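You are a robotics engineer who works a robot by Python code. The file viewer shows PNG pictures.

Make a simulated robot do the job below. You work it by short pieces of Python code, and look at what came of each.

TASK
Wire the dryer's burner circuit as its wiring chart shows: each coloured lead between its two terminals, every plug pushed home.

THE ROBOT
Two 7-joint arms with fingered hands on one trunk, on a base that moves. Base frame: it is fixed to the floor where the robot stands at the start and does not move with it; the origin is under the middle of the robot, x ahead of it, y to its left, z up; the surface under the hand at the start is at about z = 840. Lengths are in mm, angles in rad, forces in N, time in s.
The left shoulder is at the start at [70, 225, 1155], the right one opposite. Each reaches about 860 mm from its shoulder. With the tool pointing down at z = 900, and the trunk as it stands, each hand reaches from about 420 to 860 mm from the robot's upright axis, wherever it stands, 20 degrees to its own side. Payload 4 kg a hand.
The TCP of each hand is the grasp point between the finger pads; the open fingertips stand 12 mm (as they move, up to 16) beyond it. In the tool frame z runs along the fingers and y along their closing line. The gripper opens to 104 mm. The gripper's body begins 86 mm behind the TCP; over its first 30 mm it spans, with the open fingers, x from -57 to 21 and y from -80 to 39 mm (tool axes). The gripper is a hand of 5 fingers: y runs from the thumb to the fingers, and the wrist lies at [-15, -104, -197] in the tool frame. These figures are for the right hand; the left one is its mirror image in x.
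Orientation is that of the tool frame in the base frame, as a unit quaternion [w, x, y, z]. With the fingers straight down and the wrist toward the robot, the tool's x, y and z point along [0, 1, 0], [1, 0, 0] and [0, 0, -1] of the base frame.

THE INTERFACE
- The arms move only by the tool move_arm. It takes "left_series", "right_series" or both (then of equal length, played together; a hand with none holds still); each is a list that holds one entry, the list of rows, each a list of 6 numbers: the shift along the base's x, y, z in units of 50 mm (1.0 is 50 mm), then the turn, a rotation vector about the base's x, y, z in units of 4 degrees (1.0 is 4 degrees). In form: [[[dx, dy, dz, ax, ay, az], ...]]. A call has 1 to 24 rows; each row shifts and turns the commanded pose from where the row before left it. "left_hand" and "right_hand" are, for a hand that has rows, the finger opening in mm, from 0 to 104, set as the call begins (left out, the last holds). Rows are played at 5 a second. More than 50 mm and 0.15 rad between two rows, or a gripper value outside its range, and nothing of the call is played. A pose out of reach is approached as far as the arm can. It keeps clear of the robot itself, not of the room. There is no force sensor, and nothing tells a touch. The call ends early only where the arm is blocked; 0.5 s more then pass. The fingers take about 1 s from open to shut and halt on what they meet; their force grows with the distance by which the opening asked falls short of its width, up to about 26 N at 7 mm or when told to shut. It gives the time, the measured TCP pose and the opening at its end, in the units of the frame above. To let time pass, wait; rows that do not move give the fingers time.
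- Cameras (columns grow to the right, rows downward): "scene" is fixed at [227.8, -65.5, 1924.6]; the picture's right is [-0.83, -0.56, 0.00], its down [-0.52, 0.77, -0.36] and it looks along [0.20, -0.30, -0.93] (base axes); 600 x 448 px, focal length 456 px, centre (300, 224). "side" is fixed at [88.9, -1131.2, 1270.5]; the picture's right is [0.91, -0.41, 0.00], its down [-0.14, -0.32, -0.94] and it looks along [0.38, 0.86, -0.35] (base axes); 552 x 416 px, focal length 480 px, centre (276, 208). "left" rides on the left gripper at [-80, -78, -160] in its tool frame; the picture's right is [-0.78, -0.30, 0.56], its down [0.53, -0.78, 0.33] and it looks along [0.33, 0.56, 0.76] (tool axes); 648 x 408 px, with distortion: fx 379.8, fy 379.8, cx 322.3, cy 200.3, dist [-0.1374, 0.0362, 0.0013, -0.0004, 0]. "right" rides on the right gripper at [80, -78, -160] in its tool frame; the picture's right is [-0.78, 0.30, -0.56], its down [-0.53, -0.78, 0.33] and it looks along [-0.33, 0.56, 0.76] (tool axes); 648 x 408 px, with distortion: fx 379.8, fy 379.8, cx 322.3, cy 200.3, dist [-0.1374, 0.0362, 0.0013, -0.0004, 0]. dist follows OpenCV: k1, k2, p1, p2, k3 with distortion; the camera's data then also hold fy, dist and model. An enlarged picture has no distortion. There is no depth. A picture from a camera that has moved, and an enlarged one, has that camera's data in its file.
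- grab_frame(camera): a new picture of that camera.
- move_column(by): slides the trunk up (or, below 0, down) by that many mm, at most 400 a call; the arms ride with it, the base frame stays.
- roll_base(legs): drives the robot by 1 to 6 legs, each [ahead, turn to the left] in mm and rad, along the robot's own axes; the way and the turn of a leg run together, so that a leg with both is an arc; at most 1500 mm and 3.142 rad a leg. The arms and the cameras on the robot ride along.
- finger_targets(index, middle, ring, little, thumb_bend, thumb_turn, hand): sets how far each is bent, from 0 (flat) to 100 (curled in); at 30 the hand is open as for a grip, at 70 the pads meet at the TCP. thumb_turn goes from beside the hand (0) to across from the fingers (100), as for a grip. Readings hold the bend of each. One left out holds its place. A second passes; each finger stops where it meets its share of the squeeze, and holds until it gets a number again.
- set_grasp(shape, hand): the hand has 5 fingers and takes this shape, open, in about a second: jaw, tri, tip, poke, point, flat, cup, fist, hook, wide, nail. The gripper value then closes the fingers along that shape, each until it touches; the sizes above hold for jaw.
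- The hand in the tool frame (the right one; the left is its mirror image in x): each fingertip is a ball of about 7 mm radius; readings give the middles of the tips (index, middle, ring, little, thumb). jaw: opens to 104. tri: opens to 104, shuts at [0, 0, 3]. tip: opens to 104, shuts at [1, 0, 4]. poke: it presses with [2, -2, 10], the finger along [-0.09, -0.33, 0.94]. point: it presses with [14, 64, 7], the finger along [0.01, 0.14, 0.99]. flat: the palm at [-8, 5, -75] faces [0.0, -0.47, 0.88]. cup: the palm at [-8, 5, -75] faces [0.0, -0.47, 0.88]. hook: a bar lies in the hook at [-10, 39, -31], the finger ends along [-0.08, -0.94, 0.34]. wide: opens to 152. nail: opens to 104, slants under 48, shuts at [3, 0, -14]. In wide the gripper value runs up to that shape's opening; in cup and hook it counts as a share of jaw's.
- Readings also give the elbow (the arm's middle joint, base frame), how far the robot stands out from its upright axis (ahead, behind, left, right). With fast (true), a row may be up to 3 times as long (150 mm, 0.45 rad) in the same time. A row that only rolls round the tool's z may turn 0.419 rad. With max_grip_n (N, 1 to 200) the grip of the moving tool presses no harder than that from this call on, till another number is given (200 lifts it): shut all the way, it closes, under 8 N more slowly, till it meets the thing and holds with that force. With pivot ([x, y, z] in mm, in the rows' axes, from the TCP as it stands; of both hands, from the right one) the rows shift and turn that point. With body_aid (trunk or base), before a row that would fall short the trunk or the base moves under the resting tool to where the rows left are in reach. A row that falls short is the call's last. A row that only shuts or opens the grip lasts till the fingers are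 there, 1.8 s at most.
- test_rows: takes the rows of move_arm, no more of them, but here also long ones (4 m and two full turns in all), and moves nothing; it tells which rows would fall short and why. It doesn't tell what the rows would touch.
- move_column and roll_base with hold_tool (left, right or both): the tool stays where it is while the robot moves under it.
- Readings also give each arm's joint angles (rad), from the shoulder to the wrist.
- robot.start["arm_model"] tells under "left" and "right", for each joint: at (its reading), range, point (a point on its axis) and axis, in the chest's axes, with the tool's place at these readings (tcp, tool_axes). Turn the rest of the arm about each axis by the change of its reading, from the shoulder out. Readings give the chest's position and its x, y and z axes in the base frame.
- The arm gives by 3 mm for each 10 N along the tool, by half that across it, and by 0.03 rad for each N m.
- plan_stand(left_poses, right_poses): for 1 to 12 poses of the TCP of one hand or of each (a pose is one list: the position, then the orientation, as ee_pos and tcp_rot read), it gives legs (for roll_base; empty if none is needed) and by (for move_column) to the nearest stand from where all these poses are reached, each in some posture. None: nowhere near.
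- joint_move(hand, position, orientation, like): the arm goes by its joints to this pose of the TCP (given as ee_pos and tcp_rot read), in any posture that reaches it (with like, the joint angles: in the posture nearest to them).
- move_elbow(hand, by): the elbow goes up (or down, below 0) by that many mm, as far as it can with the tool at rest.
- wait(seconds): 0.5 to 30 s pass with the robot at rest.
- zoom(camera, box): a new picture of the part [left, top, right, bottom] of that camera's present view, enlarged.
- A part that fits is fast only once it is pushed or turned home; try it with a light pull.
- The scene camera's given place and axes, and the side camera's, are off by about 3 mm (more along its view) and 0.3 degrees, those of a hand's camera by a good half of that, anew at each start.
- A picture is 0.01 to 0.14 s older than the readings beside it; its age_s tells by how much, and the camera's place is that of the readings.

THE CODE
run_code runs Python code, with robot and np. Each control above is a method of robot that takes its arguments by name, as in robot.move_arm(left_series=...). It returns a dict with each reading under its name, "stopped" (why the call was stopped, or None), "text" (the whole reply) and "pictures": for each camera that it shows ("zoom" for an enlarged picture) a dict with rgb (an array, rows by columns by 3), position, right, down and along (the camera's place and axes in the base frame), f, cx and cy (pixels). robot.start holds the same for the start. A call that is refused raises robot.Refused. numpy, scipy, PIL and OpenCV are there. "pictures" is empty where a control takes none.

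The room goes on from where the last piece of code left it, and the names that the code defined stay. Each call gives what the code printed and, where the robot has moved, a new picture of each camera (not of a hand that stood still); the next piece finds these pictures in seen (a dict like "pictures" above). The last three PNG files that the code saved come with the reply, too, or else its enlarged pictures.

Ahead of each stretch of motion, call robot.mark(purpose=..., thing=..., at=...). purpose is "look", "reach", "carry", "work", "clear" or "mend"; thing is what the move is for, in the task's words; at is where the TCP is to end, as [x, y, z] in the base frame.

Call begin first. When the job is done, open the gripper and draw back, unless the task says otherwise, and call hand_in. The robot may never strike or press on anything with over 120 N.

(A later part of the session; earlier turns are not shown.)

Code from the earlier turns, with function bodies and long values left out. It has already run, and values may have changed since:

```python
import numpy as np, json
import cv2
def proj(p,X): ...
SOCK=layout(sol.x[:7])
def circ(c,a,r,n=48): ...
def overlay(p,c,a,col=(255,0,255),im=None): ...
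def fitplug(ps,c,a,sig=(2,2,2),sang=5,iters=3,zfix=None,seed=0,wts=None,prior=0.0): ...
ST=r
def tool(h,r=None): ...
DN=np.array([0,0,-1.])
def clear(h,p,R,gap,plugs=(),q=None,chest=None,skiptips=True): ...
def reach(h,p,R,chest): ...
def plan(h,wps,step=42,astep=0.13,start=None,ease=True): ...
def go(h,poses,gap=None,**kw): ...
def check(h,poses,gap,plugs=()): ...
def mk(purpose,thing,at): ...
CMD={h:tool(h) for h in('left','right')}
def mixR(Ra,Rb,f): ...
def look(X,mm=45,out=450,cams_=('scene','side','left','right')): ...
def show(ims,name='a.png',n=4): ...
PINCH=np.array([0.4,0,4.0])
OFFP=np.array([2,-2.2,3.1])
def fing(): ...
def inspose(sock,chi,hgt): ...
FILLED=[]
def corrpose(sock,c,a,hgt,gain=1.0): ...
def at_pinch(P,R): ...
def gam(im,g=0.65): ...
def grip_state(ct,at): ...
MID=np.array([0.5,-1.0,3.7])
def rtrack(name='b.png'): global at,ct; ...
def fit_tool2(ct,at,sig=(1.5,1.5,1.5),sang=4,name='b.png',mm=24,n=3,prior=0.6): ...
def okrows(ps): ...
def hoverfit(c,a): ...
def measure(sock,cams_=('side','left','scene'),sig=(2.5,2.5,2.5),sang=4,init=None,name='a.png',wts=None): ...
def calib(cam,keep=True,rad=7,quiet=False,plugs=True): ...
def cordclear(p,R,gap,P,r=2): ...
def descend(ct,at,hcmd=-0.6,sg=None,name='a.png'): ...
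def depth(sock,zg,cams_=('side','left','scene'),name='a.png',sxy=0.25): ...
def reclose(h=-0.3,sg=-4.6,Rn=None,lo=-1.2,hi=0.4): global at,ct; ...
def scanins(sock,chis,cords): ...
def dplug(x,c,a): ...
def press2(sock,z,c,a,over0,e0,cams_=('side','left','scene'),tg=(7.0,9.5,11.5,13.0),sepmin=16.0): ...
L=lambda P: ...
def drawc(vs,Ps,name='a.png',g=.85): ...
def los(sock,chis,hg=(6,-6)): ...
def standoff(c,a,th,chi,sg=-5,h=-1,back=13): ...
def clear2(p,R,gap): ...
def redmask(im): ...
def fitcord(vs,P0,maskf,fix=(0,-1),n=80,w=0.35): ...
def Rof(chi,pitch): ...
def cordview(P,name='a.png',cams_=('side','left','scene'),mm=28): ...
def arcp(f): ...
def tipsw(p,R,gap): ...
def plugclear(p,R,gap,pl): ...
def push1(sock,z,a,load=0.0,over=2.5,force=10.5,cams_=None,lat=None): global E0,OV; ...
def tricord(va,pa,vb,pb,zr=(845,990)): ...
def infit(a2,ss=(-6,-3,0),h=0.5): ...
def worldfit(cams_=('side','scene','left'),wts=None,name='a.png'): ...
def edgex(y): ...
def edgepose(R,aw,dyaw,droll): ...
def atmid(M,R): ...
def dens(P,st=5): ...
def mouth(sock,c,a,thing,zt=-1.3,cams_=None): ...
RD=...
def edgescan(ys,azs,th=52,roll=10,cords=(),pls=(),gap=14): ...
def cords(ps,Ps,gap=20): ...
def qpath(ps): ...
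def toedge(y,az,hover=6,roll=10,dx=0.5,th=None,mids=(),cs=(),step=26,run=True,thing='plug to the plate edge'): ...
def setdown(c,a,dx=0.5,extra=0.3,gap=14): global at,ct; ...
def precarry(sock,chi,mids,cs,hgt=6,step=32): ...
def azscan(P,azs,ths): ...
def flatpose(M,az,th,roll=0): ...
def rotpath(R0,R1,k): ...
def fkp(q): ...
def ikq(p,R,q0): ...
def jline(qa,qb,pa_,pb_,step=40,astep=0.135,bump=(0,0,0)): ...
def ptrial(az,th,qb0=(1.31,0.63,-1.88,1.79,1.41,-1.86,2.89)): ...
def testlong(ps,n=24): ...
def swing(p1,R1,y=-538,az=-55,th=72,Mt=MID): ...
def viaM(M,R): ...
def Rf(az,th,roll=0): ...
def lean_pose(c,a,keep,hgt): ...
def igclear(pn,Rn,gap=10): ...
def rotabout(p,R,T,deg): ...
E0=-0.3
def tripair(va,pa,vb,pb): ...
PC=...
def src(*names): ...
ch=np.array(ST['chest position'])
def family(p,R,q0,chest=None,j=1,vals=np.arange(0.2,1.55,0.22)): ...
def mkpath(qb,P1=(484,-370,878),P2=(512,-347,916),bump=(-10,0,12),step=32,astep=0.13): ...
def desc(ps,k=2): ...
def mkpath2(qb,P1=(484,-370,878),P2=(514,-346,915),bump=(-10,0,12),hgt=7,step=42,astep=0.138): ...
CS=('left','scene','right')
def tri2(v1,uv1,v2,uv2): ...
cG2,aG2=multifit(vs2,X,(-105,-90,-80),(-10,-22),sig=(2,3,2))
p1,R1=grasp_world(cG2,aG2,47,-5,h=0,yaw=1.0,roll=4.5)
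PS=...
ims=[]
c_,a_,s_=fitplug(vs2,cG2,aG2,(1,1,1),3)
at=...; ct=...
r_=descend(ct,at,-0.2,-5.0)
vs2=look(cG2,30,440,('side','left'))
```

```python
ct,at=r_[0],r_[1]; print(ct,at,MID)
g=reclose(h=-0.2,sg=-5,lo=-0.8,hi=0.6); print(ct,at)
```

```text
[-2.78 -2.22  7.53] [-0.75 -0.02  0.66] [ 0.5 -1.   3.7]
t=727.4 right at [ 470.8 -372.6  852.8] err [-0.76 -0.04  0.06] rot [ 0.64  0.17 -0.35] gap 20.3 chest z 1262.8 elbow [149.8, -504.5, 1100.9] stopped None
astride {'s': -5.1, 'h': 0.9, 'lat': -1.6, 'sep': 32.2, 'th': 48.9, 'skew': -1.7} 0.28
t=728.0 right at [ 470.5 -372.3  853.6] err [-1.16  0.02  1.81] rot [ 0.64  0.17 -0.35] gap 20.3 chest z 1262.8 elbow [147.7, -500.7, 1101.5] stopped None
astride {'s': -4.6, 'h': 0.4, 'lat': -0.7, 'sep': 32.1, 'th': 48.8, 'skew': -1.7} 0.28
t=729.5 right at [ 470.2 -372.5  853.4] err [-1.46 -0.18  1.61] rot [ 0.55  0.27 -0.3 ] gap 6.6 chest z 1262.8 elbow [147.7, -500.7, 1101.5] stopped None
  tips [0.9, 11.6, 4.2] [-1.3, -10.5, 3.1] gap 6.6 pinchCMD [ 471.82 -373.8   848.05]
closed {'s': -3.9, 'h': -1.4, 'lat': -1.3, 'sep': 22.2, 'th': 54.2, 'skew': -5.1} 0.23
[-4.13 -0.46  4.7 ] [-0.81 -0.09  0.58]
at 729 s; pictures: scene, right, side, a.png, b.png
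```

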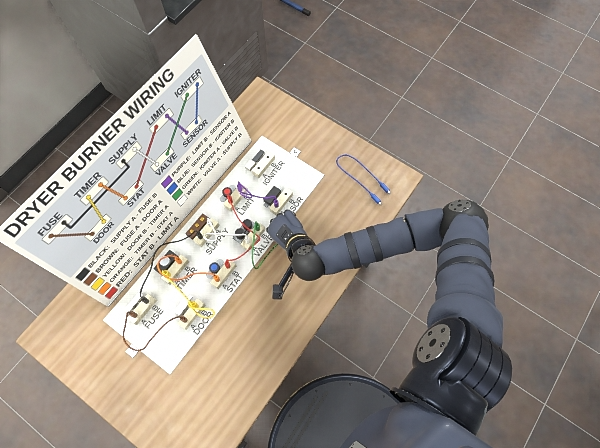

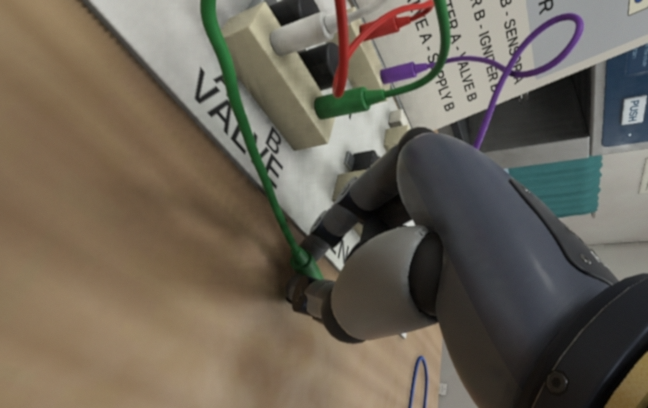

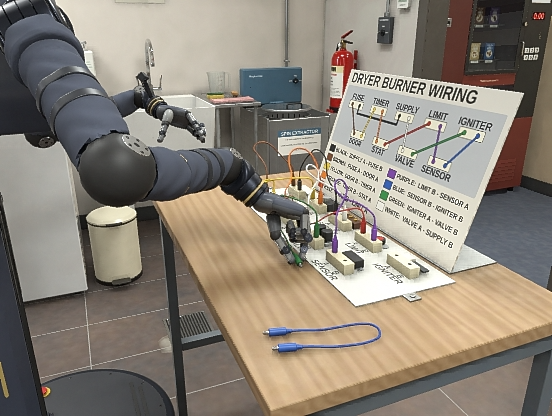

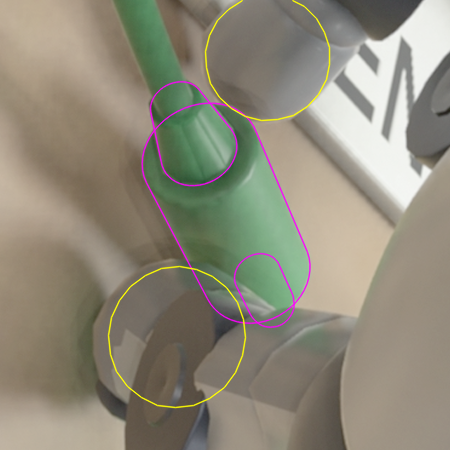

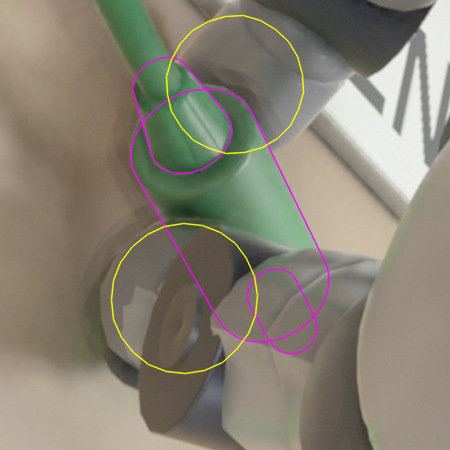

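```python
f=np.array(ST['right_fingertips']); m=(f[0]+f[4])/2
for th0 in(47,52):
    a0=np.array([-np.sin(np.radians(th0)),0,np.cos(np.radians(th0))]); c0=m+a0*4.8
    c_,a_,s_=fit_tool2(c0,a0,(1.0,0.4,1.0),4,'b.png',mm=22); print(grip_state(c_,a_),round(s_,3),c_,a_)
ct,at=c_,a_
calib('left',quiet=True); c,a=worldfit(('side','left'))
pm,Rm=tool('right'); print('from world',grip_state(Rm.T@(c+OFFP-pm),Rm.T@a))
```

```text
{'s': -5.1, 'h': -0.6, 'lat': -0.6, 'sep': 22.2, 'th': 55.2, 'skew': -6.0} 0.233 [-4.71  0.3   6.06] [-0.82 -0.1   0.57]
{'s': -4.0, 'h': -0.6, 'lat': 0.1, 'sep': 22.2, 'th': 50.7, 'skew': -0.5} 0.221 [-3.65  0.87  5.71] [-0.77 -0.01  0.63]
world [ 470.44 -377.82  845.53] az -93.1 el -13.7 d [ 0.13 -1.79  0.2 ] 0.21
from world {'s': -5.8, 'h': 0.2, 'lat': 1.8, 'sep': 22.2, 'th': 49.7, 'skew': 0.8}
at 729 s; pictures: b.png, a.png
```

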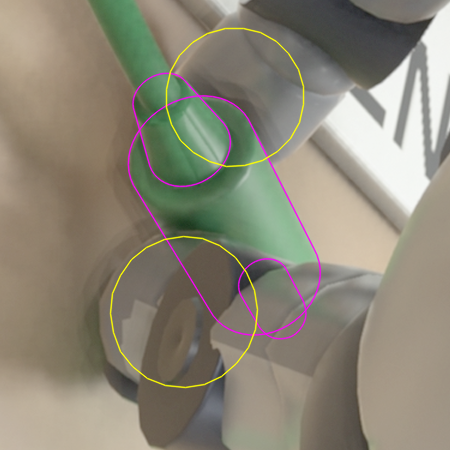

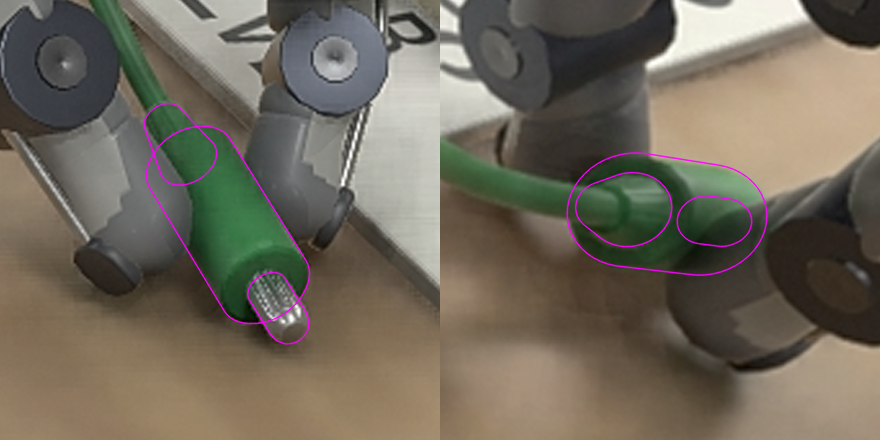

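```python
at=np.array([-np.sin(np.radians(50)),-0.01,np.cos(np.radians(50))]); at/=np.linalg.norm(at); ct=m+at*4.6+np.array([-0.64,0,-0.77])*0.3
print(grip_state(ct,at)); INH=(ct,at); TH=50.; sock='IGNITER A'; SKIP=[sock]
scanins(sock,(40,55,65,75,85,95,105),[PC]); los(sock,(55,65,75,85,95,105))
for chi in(55,65,75,85,95):
    pe,Re=inspose(sock,chi,-10); print(chi,family(pe,Re,[0.3,0.7,0,1.3,1.0,-1.,0.6],vals=(0.5,0.9)).round(2).tolist())
```

```text
{'s': -4.6, 'h': -0.3, 'lat': -0.3, 'sep': 22.2, 'th': 50.0, 'skew': -0.6}
40 0.84 blk (8.6, 11) plg (50.5, 3) chart (62.7, 1) [(53.7, 5)]
55 0.93 blk (4.4, 13) plg (54.8, 3) chart (56.9, 1) [(58.9, 3)]
65 0.85 blk (1.9, 13) plg (58.0, 3) chart (53.8, 1) [(62.0, 3)]
75 0.53 blk (1.3, 13) plg (61.2, 3) chart (51.0, 2) [(65.2, 3)]
85 None blk (1.5, 13) plg (64.4, 3) chart (46.5, 8) [(68.5, 3)]
95 None blk (-0.8, 13) plg (62.3, 0) chart (41.2, 14) [(66.3, 0)]
105 None blk (-3.2, 14) plg (59.3, 0) chart (31.9, 14) [(63.2, 0)]
55 [[-7, -13], [16, 6], [-7, -7]] 0.94
65 [[-1, -9], [17, 7], [-5, -6]] 0.86
75 [[-2, -12], [18, 8], [-2, -4]] 0.55
85 [[-6, -17], [19, 9], [0, -2]] None
95 [[8, 0], [20, 10], [2, 0]] None
105 [[13, 3], [21, 11], [4, 1]] None
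55 [[0.36, 0.5, 0.34, 1.1, 1.1, -0.87, 0.14], [0.37, 0.9, -0.37, 1.1, 1.69, -0.45, 0.26]]
65 [[0.5, 0.5, 0.42, 0.89, 1.14, -1.06, -0.15], [0.52, 0.9, -0.5, 0.89, 2.06, -0.63, -0.17]]
75 [[0.73, 0.5, 0.62, 0.58, 0.96, -1.25, -0.45], [0.85, 0.9, -1.07, 0.58, 2.62, -0.83, -0.56]]
85 []
95 []
at 729 s; pictures: none, as the robot has not moved
```

```python
chi=42; pe,Re=inspose(sock,chi,-10); print(family(pe,Re,[0.3,0.7,0,1.3,1.0,-1.,0.6],vals=(0.3,0.5,0.7,0.9,1.1)).round(2))
mids=[((472,-385,872),0.05),((478,-435,915),0.4),((515,-485,945),0.75),((585,-492,945),0.95)]
ps=precarry(sock,chi,mids,[PC,RD],step=34); print(testlong(ps)[:100]); print(qpath(ps)[::3].round(2))
```

```text
[[ 0.33  0.3   0.52  1.29  0.7  -0.85  0.37]
 [ 0.24  0.5   0.25  1.29  0.82 -0.69  0.61]
 [ 0.21  0.7  -0.02  1.29  0.89 -0.53  0.86]
 [ 0.26  0.9  -0.34  1.29  0.87 -0.36  1.18]
 [ 0.53  1.1  -0.92  1.29  0.44 -0.18  1.97]]
(17, 0.44, {'table': (26.4, 1, 0), 'chart': (67.7, 1, 16), 'blocks': (21.7, 1, 0), 'plugs': (17.9, 1, 2)}) [(18.5, 2), (35.5, 0)]
[ 0.43  1.08 -0.71  1.33  0.67 -0.26  1.66]
pin {'table': 16.7, 'chart': 82.4, 'blocks': 6.0, 'plugs': 62.4} [75, 115]
every row is in reach
right fingertips at the last pose, as now bent (base frame): [[647.0, -479.0, 
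[[ 0.37  1.09 -0.91  2.04  0.08 -1.31  1.  ]
 [ 0.26  1.35 -0.76  2.07  0.27 -1.01  1.32]
 [ 0.16  1.54 -0.69  1.97  0.33 -0.63  1.72]
 [ 0.16  1.56 -0.69  1.79  0.3  -0.33  2.08]
 [ 0.36  1.23 -0.7   1.48  0.64 -0.27  1.77]
 [ 0.43  1.09 -0.72  1.34  0.67 -0.26  1.67]]
at 729 s; pictures: scene, side
```

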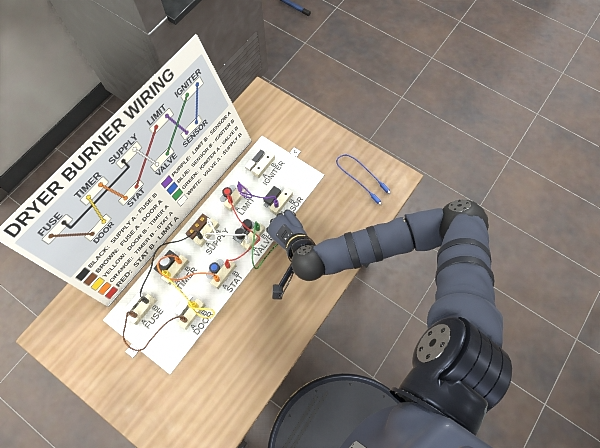

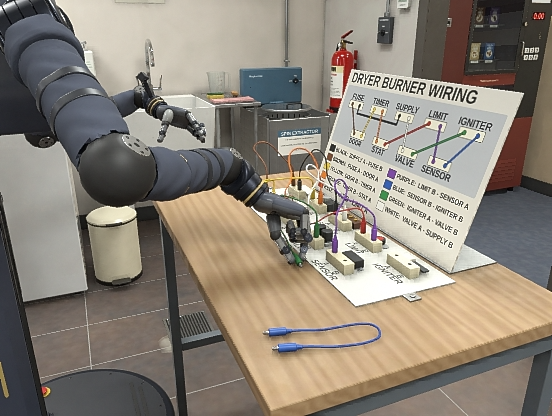

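```python
if okrows(ps):
    mk('carry','green lead, second plug to IGNITER A',ps[-1][0]); go('right',ps[:12]); PS=ps[12:]; fing(); print(np.round(ST['right_joint angles'],2))
    ct,at,s_=fit_tool2(ct,at,(1.0,0.6,1.0),5,'b.png',mm=24); print(grip_state(ct,at),round(s_,2))
    vs=look([560,-420,920],130,640,('side','scene','left')); show([gam(v['rgb'],.8) for v in vs],'a.png')
```

```text
t=732.4 right at [ 581.9 -494.4  947.9] err [ 0.35 -0.39  0.42] rot [0.66 0.01 0.33] gap 7.6 chest z 1262.8 elbow [110.3, -544.8, 1190.4] stopped None
  tips [0.9, 11.5, 4.4] [-1.8, -10.4, 2.6] gap 7.6 pinchCMD [ 583.9  -491.89  945.  ]
[ 0.33  1.36 -0.72  1.56  0.64 -0.24  1.83]
{'s': -3.5, 'h': -0.4, 'lat': -0.1, 'sep': 22.1, 'th': 56.9, 'skew': 5.8} 0.28
at 734 s; pictures: scene, right, side, b.png, a.png
```

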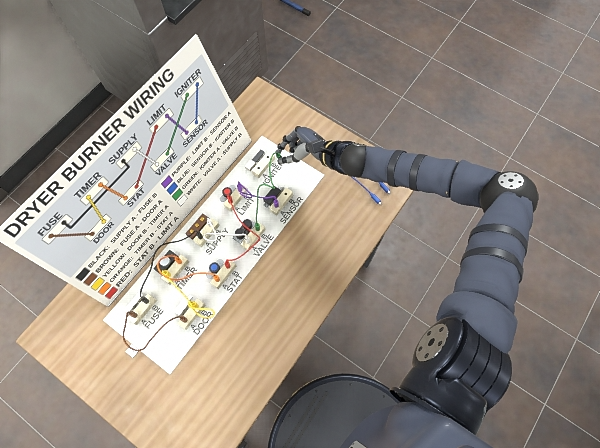

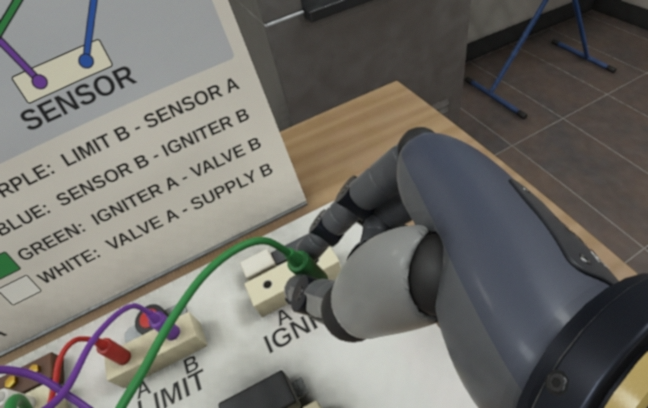

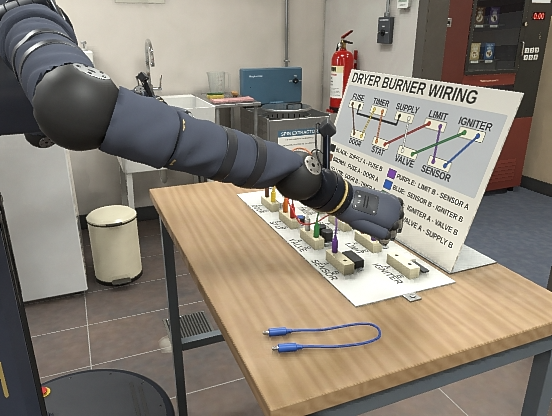

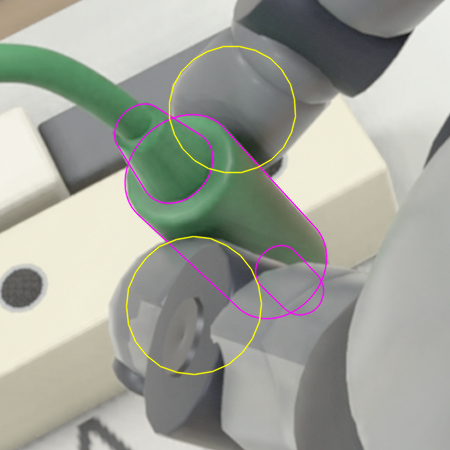

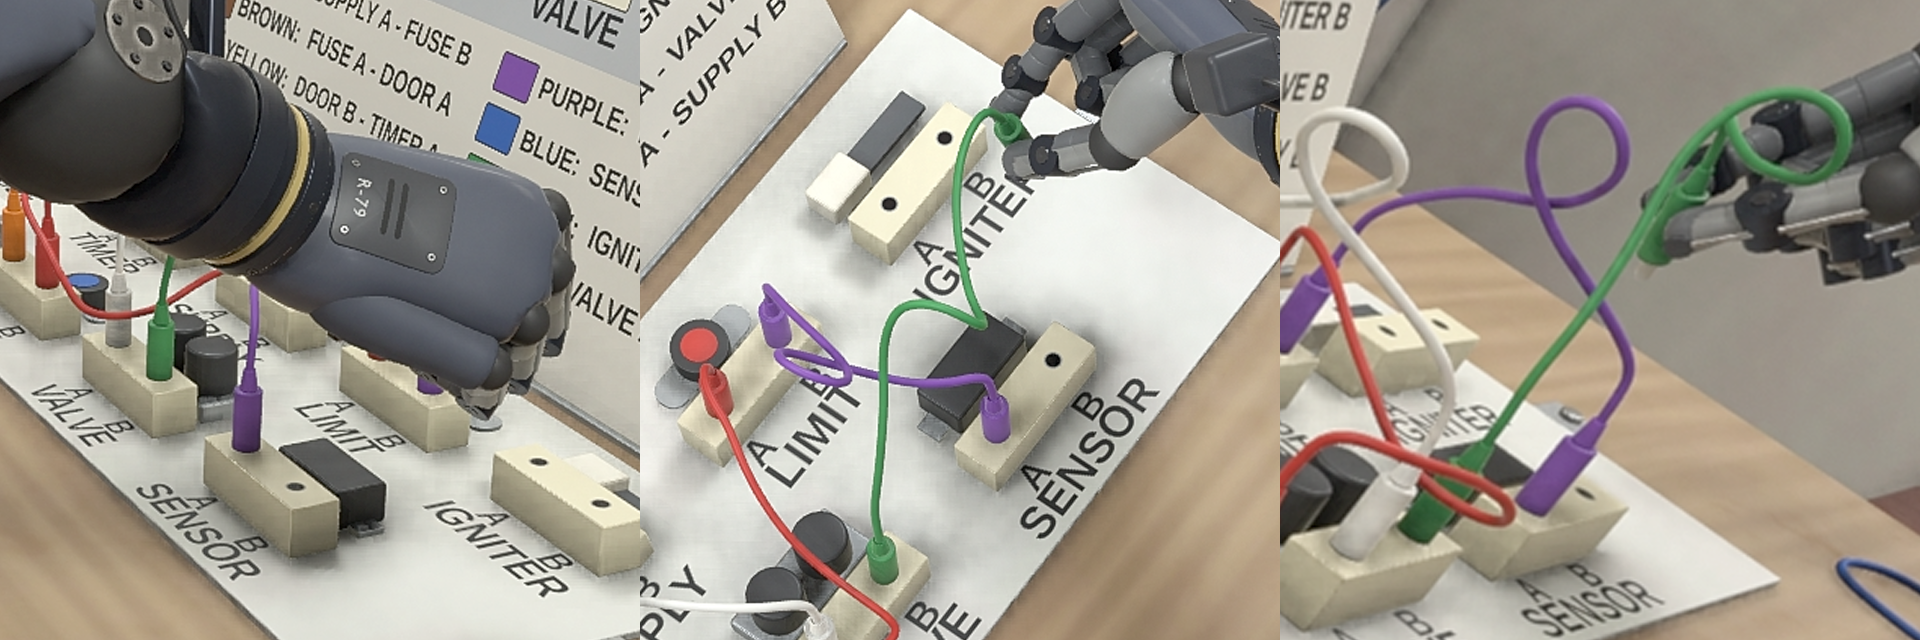

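```python
INH0=INH
for f_ in(0,0.5,1):
    a_=INH0[1]*(1-f_)+at*f_; a_/=np.linalg.norm(a_); INH=(ct,a_); TH=float(np.degrees(np.arctan2(-a_[0],a_[2]))); print('th',round(TH,1))
    for chi in(20,30,36,42):
        pe,Re=inspose(sock,chi,-9.5); cl=clear('right',pe-OFFP-[0,0,3],Re,10,FILLED); b=reach('right',pe,Re,ch); print('  ',chi,round(b[0],2),cl['blocks'],cl['table'],cl['plugs'],cordclear(pe-OFFP,Re,10,PC))
```

```text
th 50.0
   20 0.66 (12.8, 1) (25.7, 14) (28.9, 18) (24.7, 18)
   30 0.75 (10.6, 11) (25.7, 14) (44.1, 18) (41.8, 18)
   36 0.81 (8.2, 11) (25.7, 14) (50.7, 5) (52.3, 18)
   42 0.86 (7.3, 11) (25.7, 14) (54.0, 3) (56.8, 5)
th 53.5
   20 0.66 (11.2, 1) (20.5, 14) (30.6, 18) (27.7, 18)
   30 0.75 (7.1, 11) (20.5, 14) (46.9, 18) (45.5, 18)
   36 0.81 (4.1, 11) (20.5, 14) (52.4, 5) (54.6, 5)
   42 0.86 (2.8, 11) (20.5, 14) (54.4, 3) (58.9, 5)
th 56.9
   20 0.65 (9.6, 1) (15.3, 14) (32.1, 18) (30.3, 18)
   30 0.75 (4.2, 11) (15.3, 14) (49.2, 18) (48.7, 18)
   36 0.81 (0.3, 11) (15.3, 14) (53.8, 3) (56.3, 5)
   42 0.85 (-1.7, 11) (15.3, 14) (54.8, 3) (60.9, 5)
at 734 s; pictures: none, as the robot has not moved
```

```python
a_=INH0[1]*0.45+at*0.55; a_/=np.linalg.norm(a_); INH=(ct,a_); TH=float(np.degrees(np.arctan2(-a_[0],a_[2])))
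_,Re=inspose(sock,28,6); INH=(ct,at); pe=SOCK[sock]+[0,0,6]+OFFP-Re@(ct+at*22.3); P=pe+Re@PINCH; p0,R0=CMD['right']
ps=plan('right',[at_pinch(P+[-14,-5,18],mixR(R0,Re,0.9)),(pe,Re,10)],step=28,astep=0.11); print(check('right',ps,10,FILLED),cords(ps,[PC],10),qpath(ps)[-1].round(2))
if okrows(ps):
    mk('carry','green lead, second plug to IGNITER A',pe); go('right',ps); fing(); print(np.round(ST['right_joint angles'],2)); calib('left')
    c,a=measure(sock,CS); rtrack(); print(grip_state(ct,at))
```

```text
(7, 0.94, {'table': (41.5, 14, 6), 'chart': (72.3, 1, 6), 'blocks': (25.5, 11, 6), 'plugs': (52.4, 3, 6)}) [(48.1, 6)] [ 0.21  0.88 -0.31  1.44  0.29 -0.52  1.91]
t=735.4 right at [ 638.5 -469.6  898.3] err [ 1.33  0.1  -2.08] rot [0.49 0.1  0.1 ] gap 5.6 chest z 1262.8 elbow [144.2, -495.5, 1085.2] stopped None
  tips [1.4, 11.3, 4.2] [-1.2, -11.6, 2.3] gap 5.6 pinchCMD [ 640.17 -467.98  898.35]
[ 0.3   0.98 -0.52  1.43  0.23 -0.48  2.15]
calib left [ 0.34 -0.49 -0.27  0.02  0.02  0.01] {'IGNITER B': 0.1, 'SENSOR B': 0.1, 'FUSE A*': 0.2, 'DOOR A*': 0.0, 'SUPPLY A*': 0.2, 'FUSE B*': 0.3, 'DOOR B*': 1.1, 'TIMER A*': 0.9, 'STAT A*': 0.3, 'TIMER B*': 0.5}
tip-socket [ 3.21 -1.58  4.19] lean deg (tip toward x,y) [ 0.2  -3.69] score 0.17
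  in-hand shift [ 0.25 -0.01  0.12] turn 1.3 th 55.7 score 0.26
{'s': -4.1, 'h': -0.3, 'lat': 0.6, 'sep': 23.1, 'th': 55.7, 'skew': 5.5}
at 735 s; pictures: scene, right, side, a.png, b.png
```

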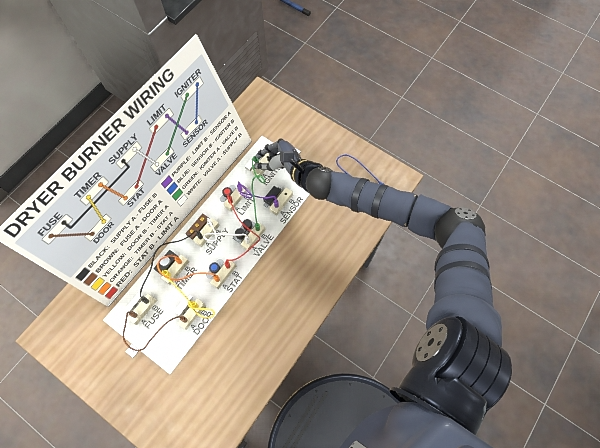

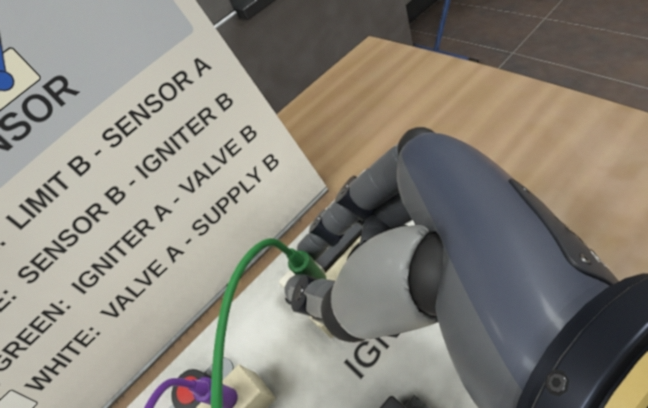

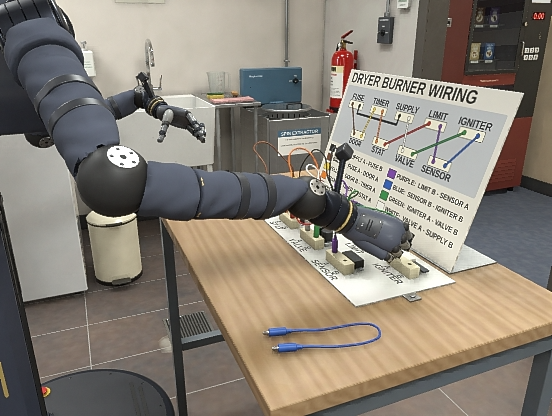

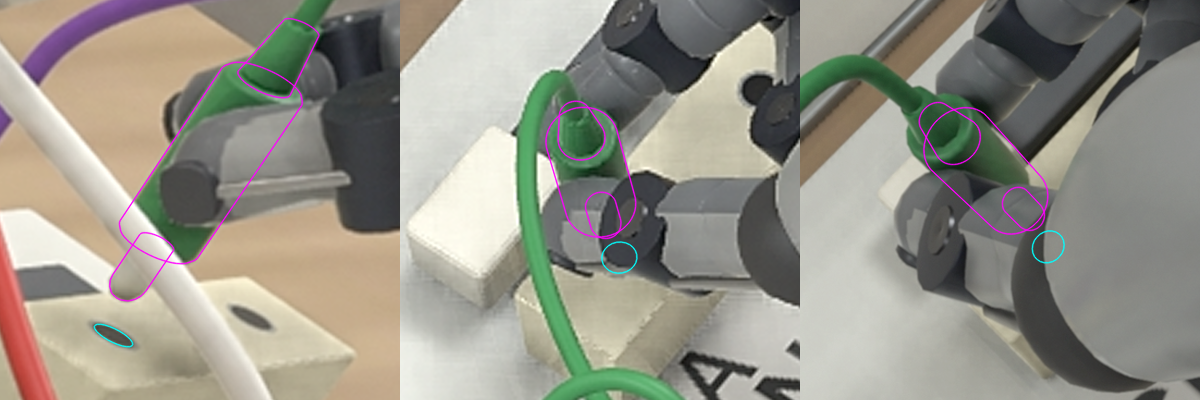

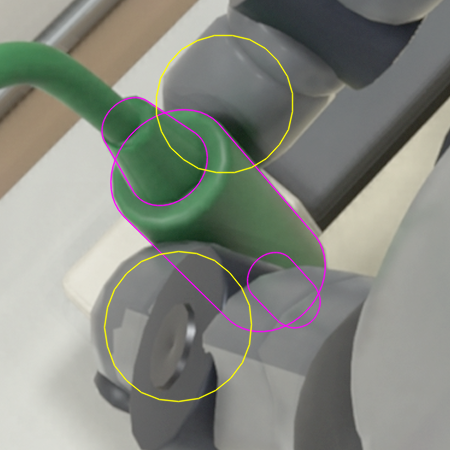

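```python
pm,Rm=tool('right'); aw=Rm@at; cw=pm-OFFP+Rm@ct; print('kin tip',cw+aw*22.3-SOCK[sock],np.degrees(aw[:2]))
CS=('left','scene')
c,a=measure(sock,CS,init=(cw,aw),sig=(2,2,2),sang=1.0); c_,a_=measure(sock,CS,init=(cw,aw),sig=(2,2,2),sang=4,name='b.png')
```

```text
kin tip [1.94 0.8  3.9 ] [-0.54 -2.62]
tip-socket [ 3.39 -2.03  3.92] lean deg (tip toward x,y) [ 0.19 -3.66] score 0.22
tip-socket [ 3.3  -1.94  4.  ] lean deg (tip toward x,y) [-0.16 -3.45] score 0.22
at 735 s; pictures: a.png, b.png
```

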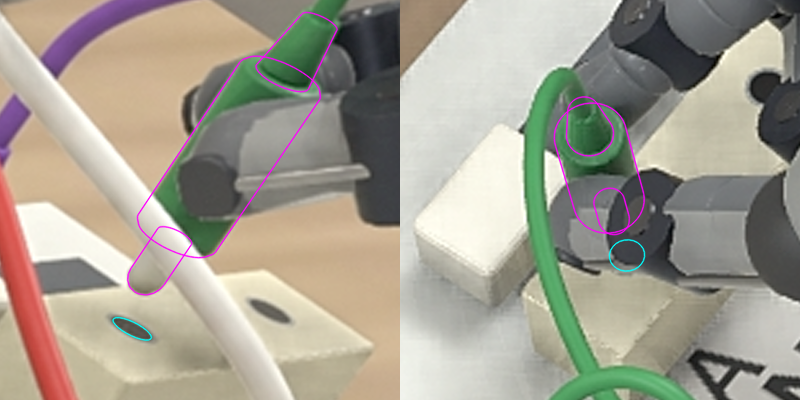

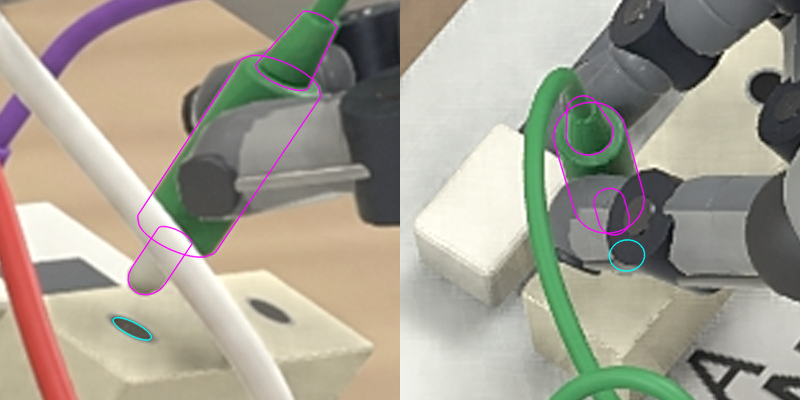

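```python
pc,Rc=corrpose(sock,c,a,1.6,0.7); p,R=CMD['right']; print(clear('right',pc-OFFP-[0,0,14],Rc,10,FILLED))
mk('work','green lead into IGNITER A',pc-[0,0,11.1]); go('right',[((p+pc)/2+(pc-p)*[.3,.3,0],mixR(R,Rc,.7)),(pc,Rc)]); fing(); calib('left',quiet=True)
c,a=measure(sock,CS,init=(SOCK[sock]+[0,0,24.],DN),sig=(1.5,1.5,1.5),sang=2)
pm,Rm=tool('right'); aw=Rm@at; cw=pm-OFFP+Rm@ct; print('kin tip',cw+aw*22.3-SOCK[sock],np.degrees(aw[:2]))
```

```text
{'table': (20.0, 14), 'chart': (71.0, 1), 'blocks': (10.2, 11), 'plugs': (46.0, 18)}
t=736.3 right at [ 632.9 -469.8  898.5] err [-0.94 -0.77  0.32] rot [ 0.08 -0.18  0.09] gap 7.3 chest z 1262.8 elbow [139.3, -496.0, 1087.5] stopped None
  tips [1.4, 11.3, 4.2] [0.6, -10.9, 3.1] gap 7.3 pinchCMD [ 636.85 -467.22  896.21]
tip-socket [0.21 0.85 2.96] lean deg (tip toward x,y) [-0.34 -0.61] score 0.22
kin tip [-3.58  1.66  4.12] [-0.39 -0.47]
at 736 s; pictures: scene, right, side, a.png
```

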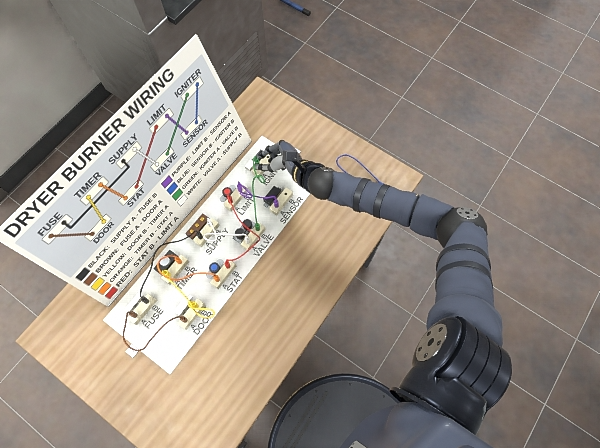

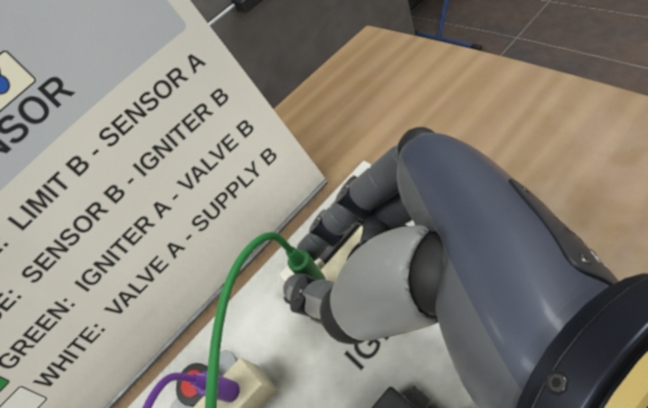

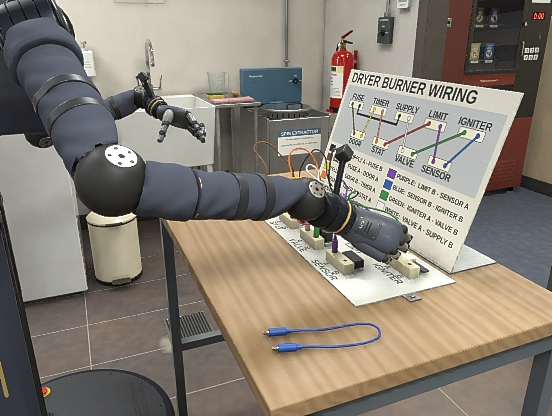

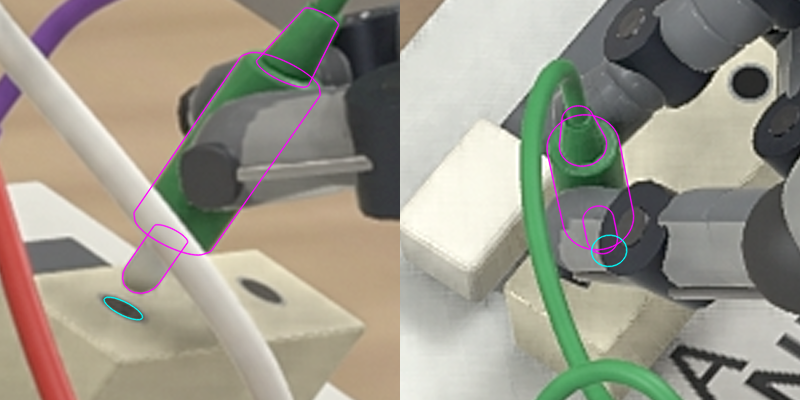

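```python
tip=c+a*22.3-SOCK[sock]; p,R=CMD['right']; d=np.r_[-tip[:2]*0.8,0]
go('right',[(p+d+[0,0,-1.8],R),(p+d+[0,0,-1.3-tip[2]],R)]); fing()
z,c,a=depth(sock,-1.3,CS,sxy=0.8); rtrack(); print(grip_state(ct,at))
```

```text
t=736.9 right at [ 633.8 -472.4  892.2] err [ 0.12 -2.69 -1.72] rot [-0.01 -0.21  0.04] gap 7.2 chest z 1262.8 elbow [139.3, -495.8, 1084.3] stopped None
  tips [1.0, 11.2, 4.2] [-0.1, -9.9, 3.0] gap 7.2 pinchCMD [ 636.68 -467.9   891.95]
depth: tip-socket [ 0.27 -0.34 -0.9 ] lean [-1.18  3.26] score 0.21
  in-hand shift [ 0.82  1.03 -0.09] turn 4.2 th 53.6 score 0.23
{'s': -3.4, 'h': -0.6, 'lat': 1.0, 'sep': 21.2, 'th': 53.6, 'skew': 1.8}
at 737 s; pictures: scene, right, side, a.png, b.png
```

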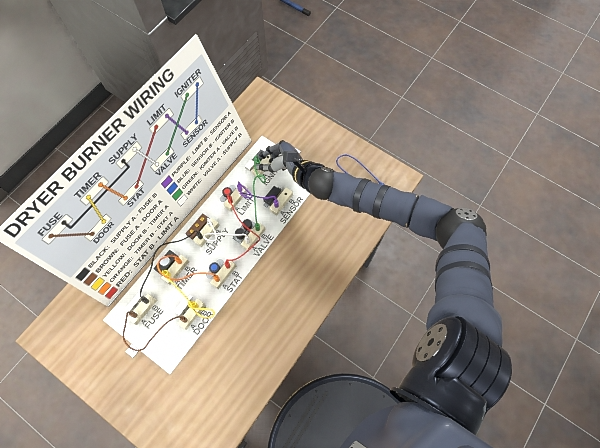

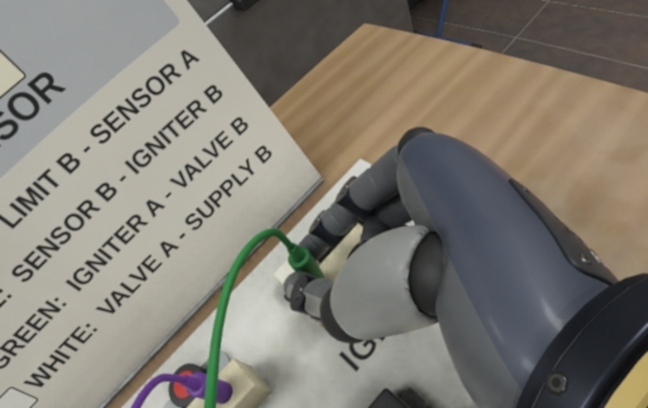

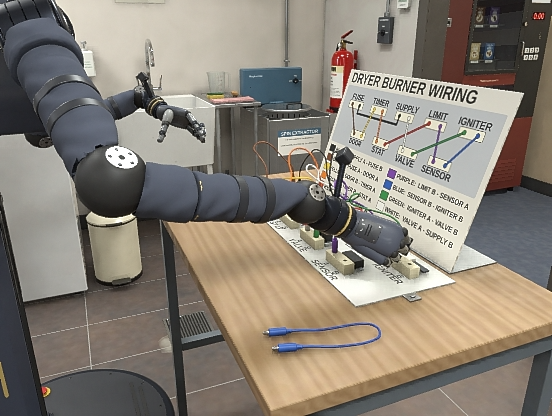

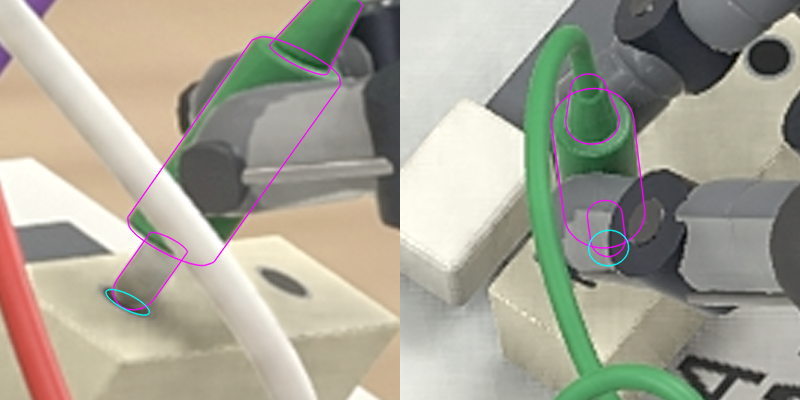

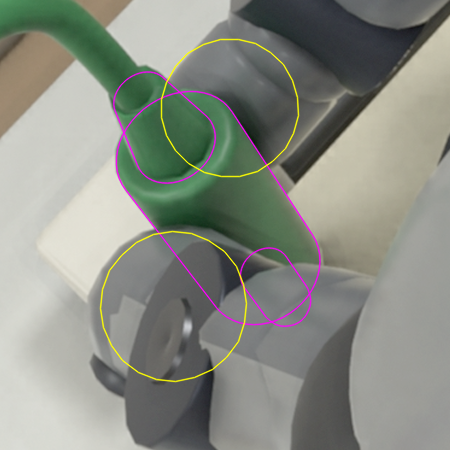

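```python
z,c,a=push1(sock,z,a,over=2.0,force=10.5,cams_=CS,lat=np.array([-0.4,1.2])); print(E0,OV)
```

```text
t=738.3 right at [ 634.6 -468.7  887.8] err [ 1.32 -0.19  4.54] rot [ 0.38 -0.54  0.18] gap 5.7 chest z 1263.5 elbow [142.9, -490.5, 1077.7] stopped None
  tips [0.9, 10.7, 4.2] [-0.1, -9.9, 3.0] gap 5.7 pinchCMD [ 636.28 -466.7   881.3 ]
depth: tip-socket [ 0.19  0.   -5.4 ] lean [-2.16 -1.47] score 0.17
  in-hand shift [0.71 0.3  0.2 ] turn 5.3 th 57.2 score 0.22
{'s': -3.0, 'h': 0.2, 'lat': 1.6, 'sep': 20.7, 'th': 57.2, 'skew': 5.7}
-1.715129103437107 2.0
at 738 s; pictures: scene, right, side, a.png, b.png
```

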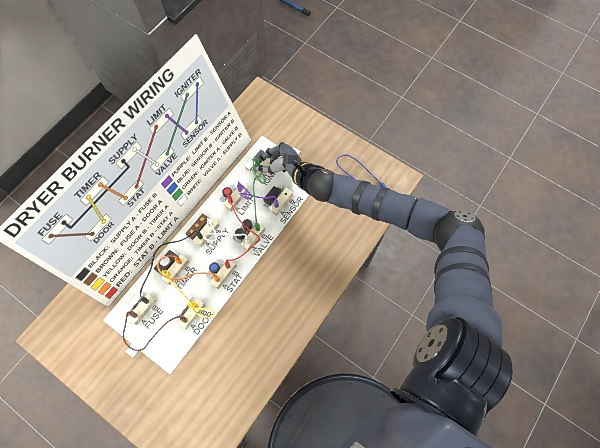

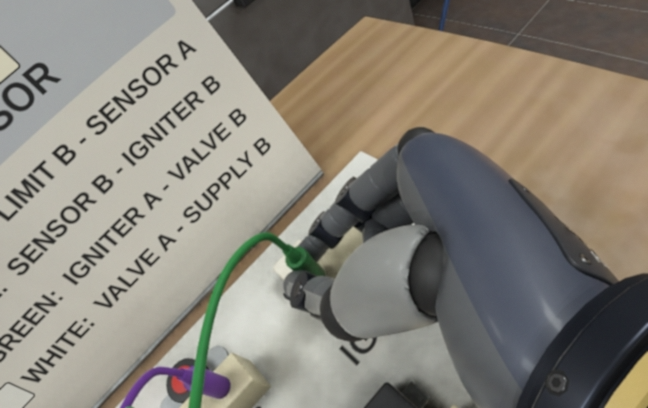

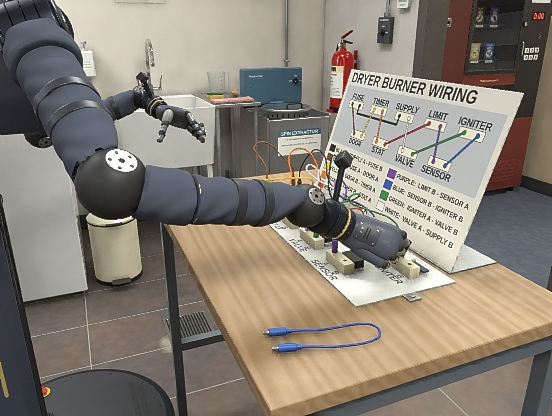

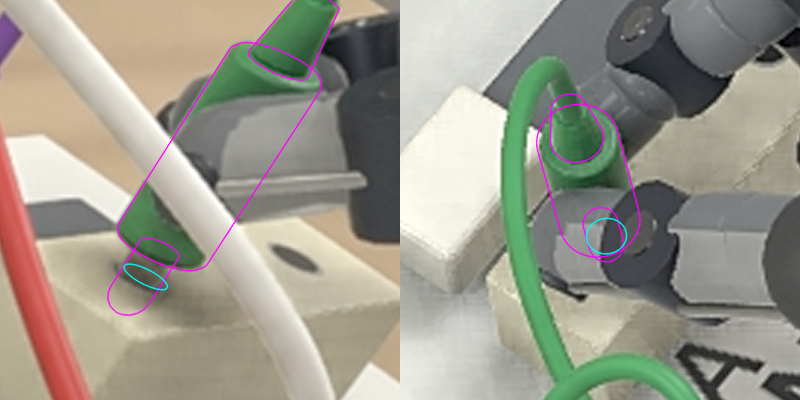

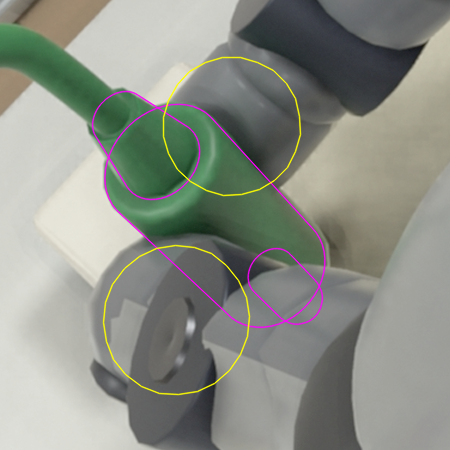

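```python
z=press2(sock,z,c,a,OV,-0.3,CS,tg=(6.0,8.5,10.5,12.0)); print(z, grip_state(ct,at))
```

```text
t=739.2 right at [ 634.  -469.6  882.7] err [ 1.18 -0.79  3.44] rot [ 0.42 -0.47  0.06] gap 5.5 chest z 1263.4 elbow [142.5, -485.5, 1075.0] stopped None
depth: tip-socket [-0.    0.1  -9.34] lean [-2.6   0.57] score 0.16
  in-hand shift [ 0.22 -0.1   0.15] turn 1.5 th 58.2 score 0.24
  overtravel 6.0 sep 18.8 dx 0.2
t=739.8 right at [ 632.4 -469.5  884. ] err [-0.42 -0.69 -2.13] rot [ 0.43 -0.1   0.14] gap 4.9 chest z 1263.0 elbow [140.6, -489.8, 1078.3] stopped None
  tips [0.5, 10.0, 3.3] [-0.2, -8.9, 3.1] gap 4.9 pinchCMD [ 635.83 -467.    884.17]
depth: tip-socket [ 0.41 -0.42 -9.37] lean [ 2.13 -1.89] score 0.17
after pull -9.37
-9.370184756583399 {'s': -2.7, 'h': 1.0, 'lat': 1.3, 'sep': 18.9, 'th': 58.2, 'skew': 4.6}
at 740 s; pictures: scene, right, side, b.png, a.png
```

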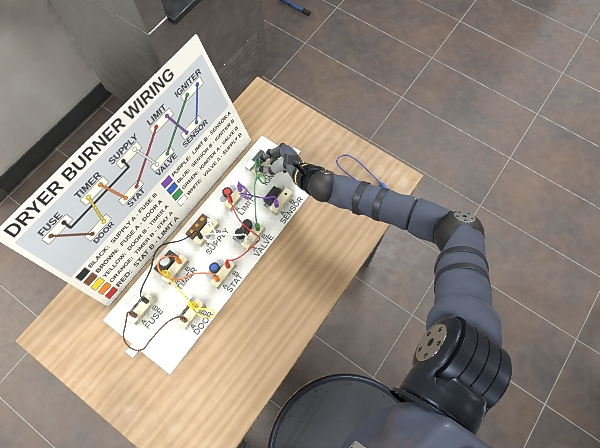

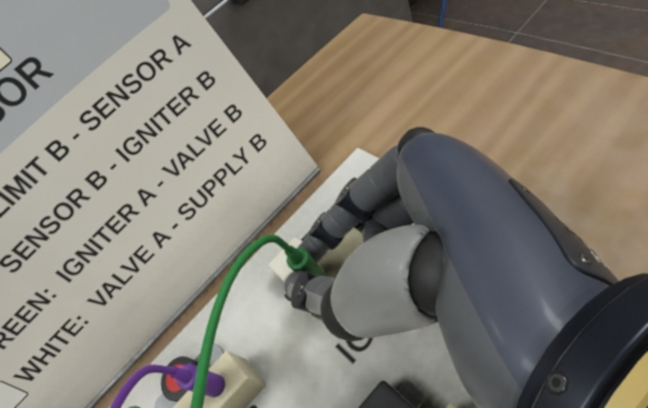

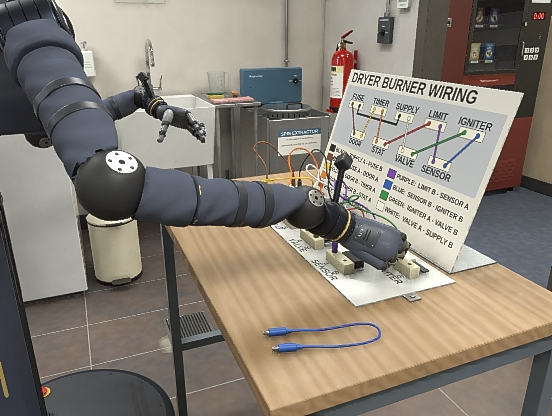

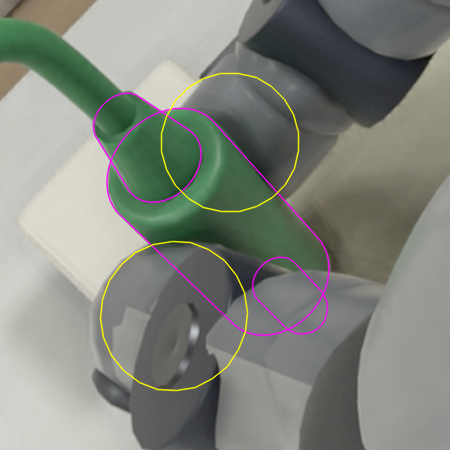

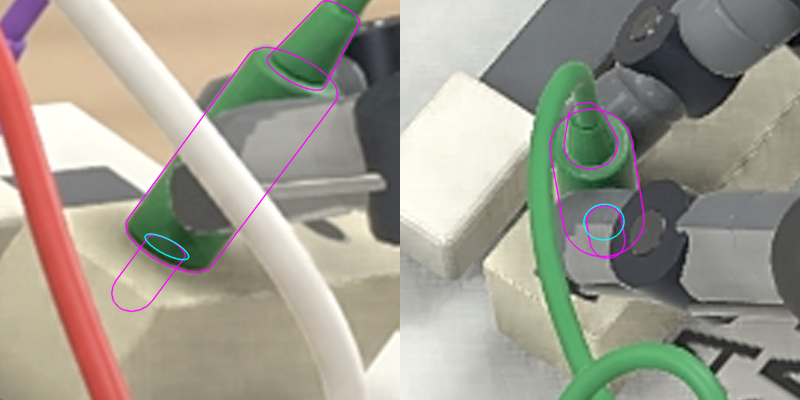

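```python
def foot(ks,cam,mm=11,out=450):
    ims=[]
    for k in ks:
        S=SOCK[k]; p=look(S+[0,0,2],mm,out,(cam,))[0]; im=gam(p['rgb'],.6)
        E=np.round((proj(p,circ(S,DN,6.0,40))-.5)*16).astype(np.int32)
        for e in E: cv2.circle(im,tuple(int(x) for x in e),14,(0,255,255),-1,cv2.LINE_AA,4)
        cv2.putText(im,k,(4,16),0,0.55,(255,255,0),1); ims.append(im)
    return ims
calib('left'); z,c,a=depth(sock,-9.4,CS); show(foot([sock,'LIMIT B','SENSOR A'],'left',13),'b.png')
```

```text
calib left [-0.23  0.04  0.11 -0.    0.    0.01] {'SENSOR B': 0.0, 'FUSE A*': 0.2, 'DOOR A*': 0.1, 'SUPPLY A*': 0.1, 'FUSE B*': 0.3, 'DOOR B*': 1.0, 'TIMER A*': 0.9, 'STAT A*': 0.3, 'TIMER B*': 0.5}
depth: tip-socket [ 0.37 -0.38 -9.16] lean [ 2.28 -2.03] score 0.16
at 740 s; pictures: a.png, b.png
```

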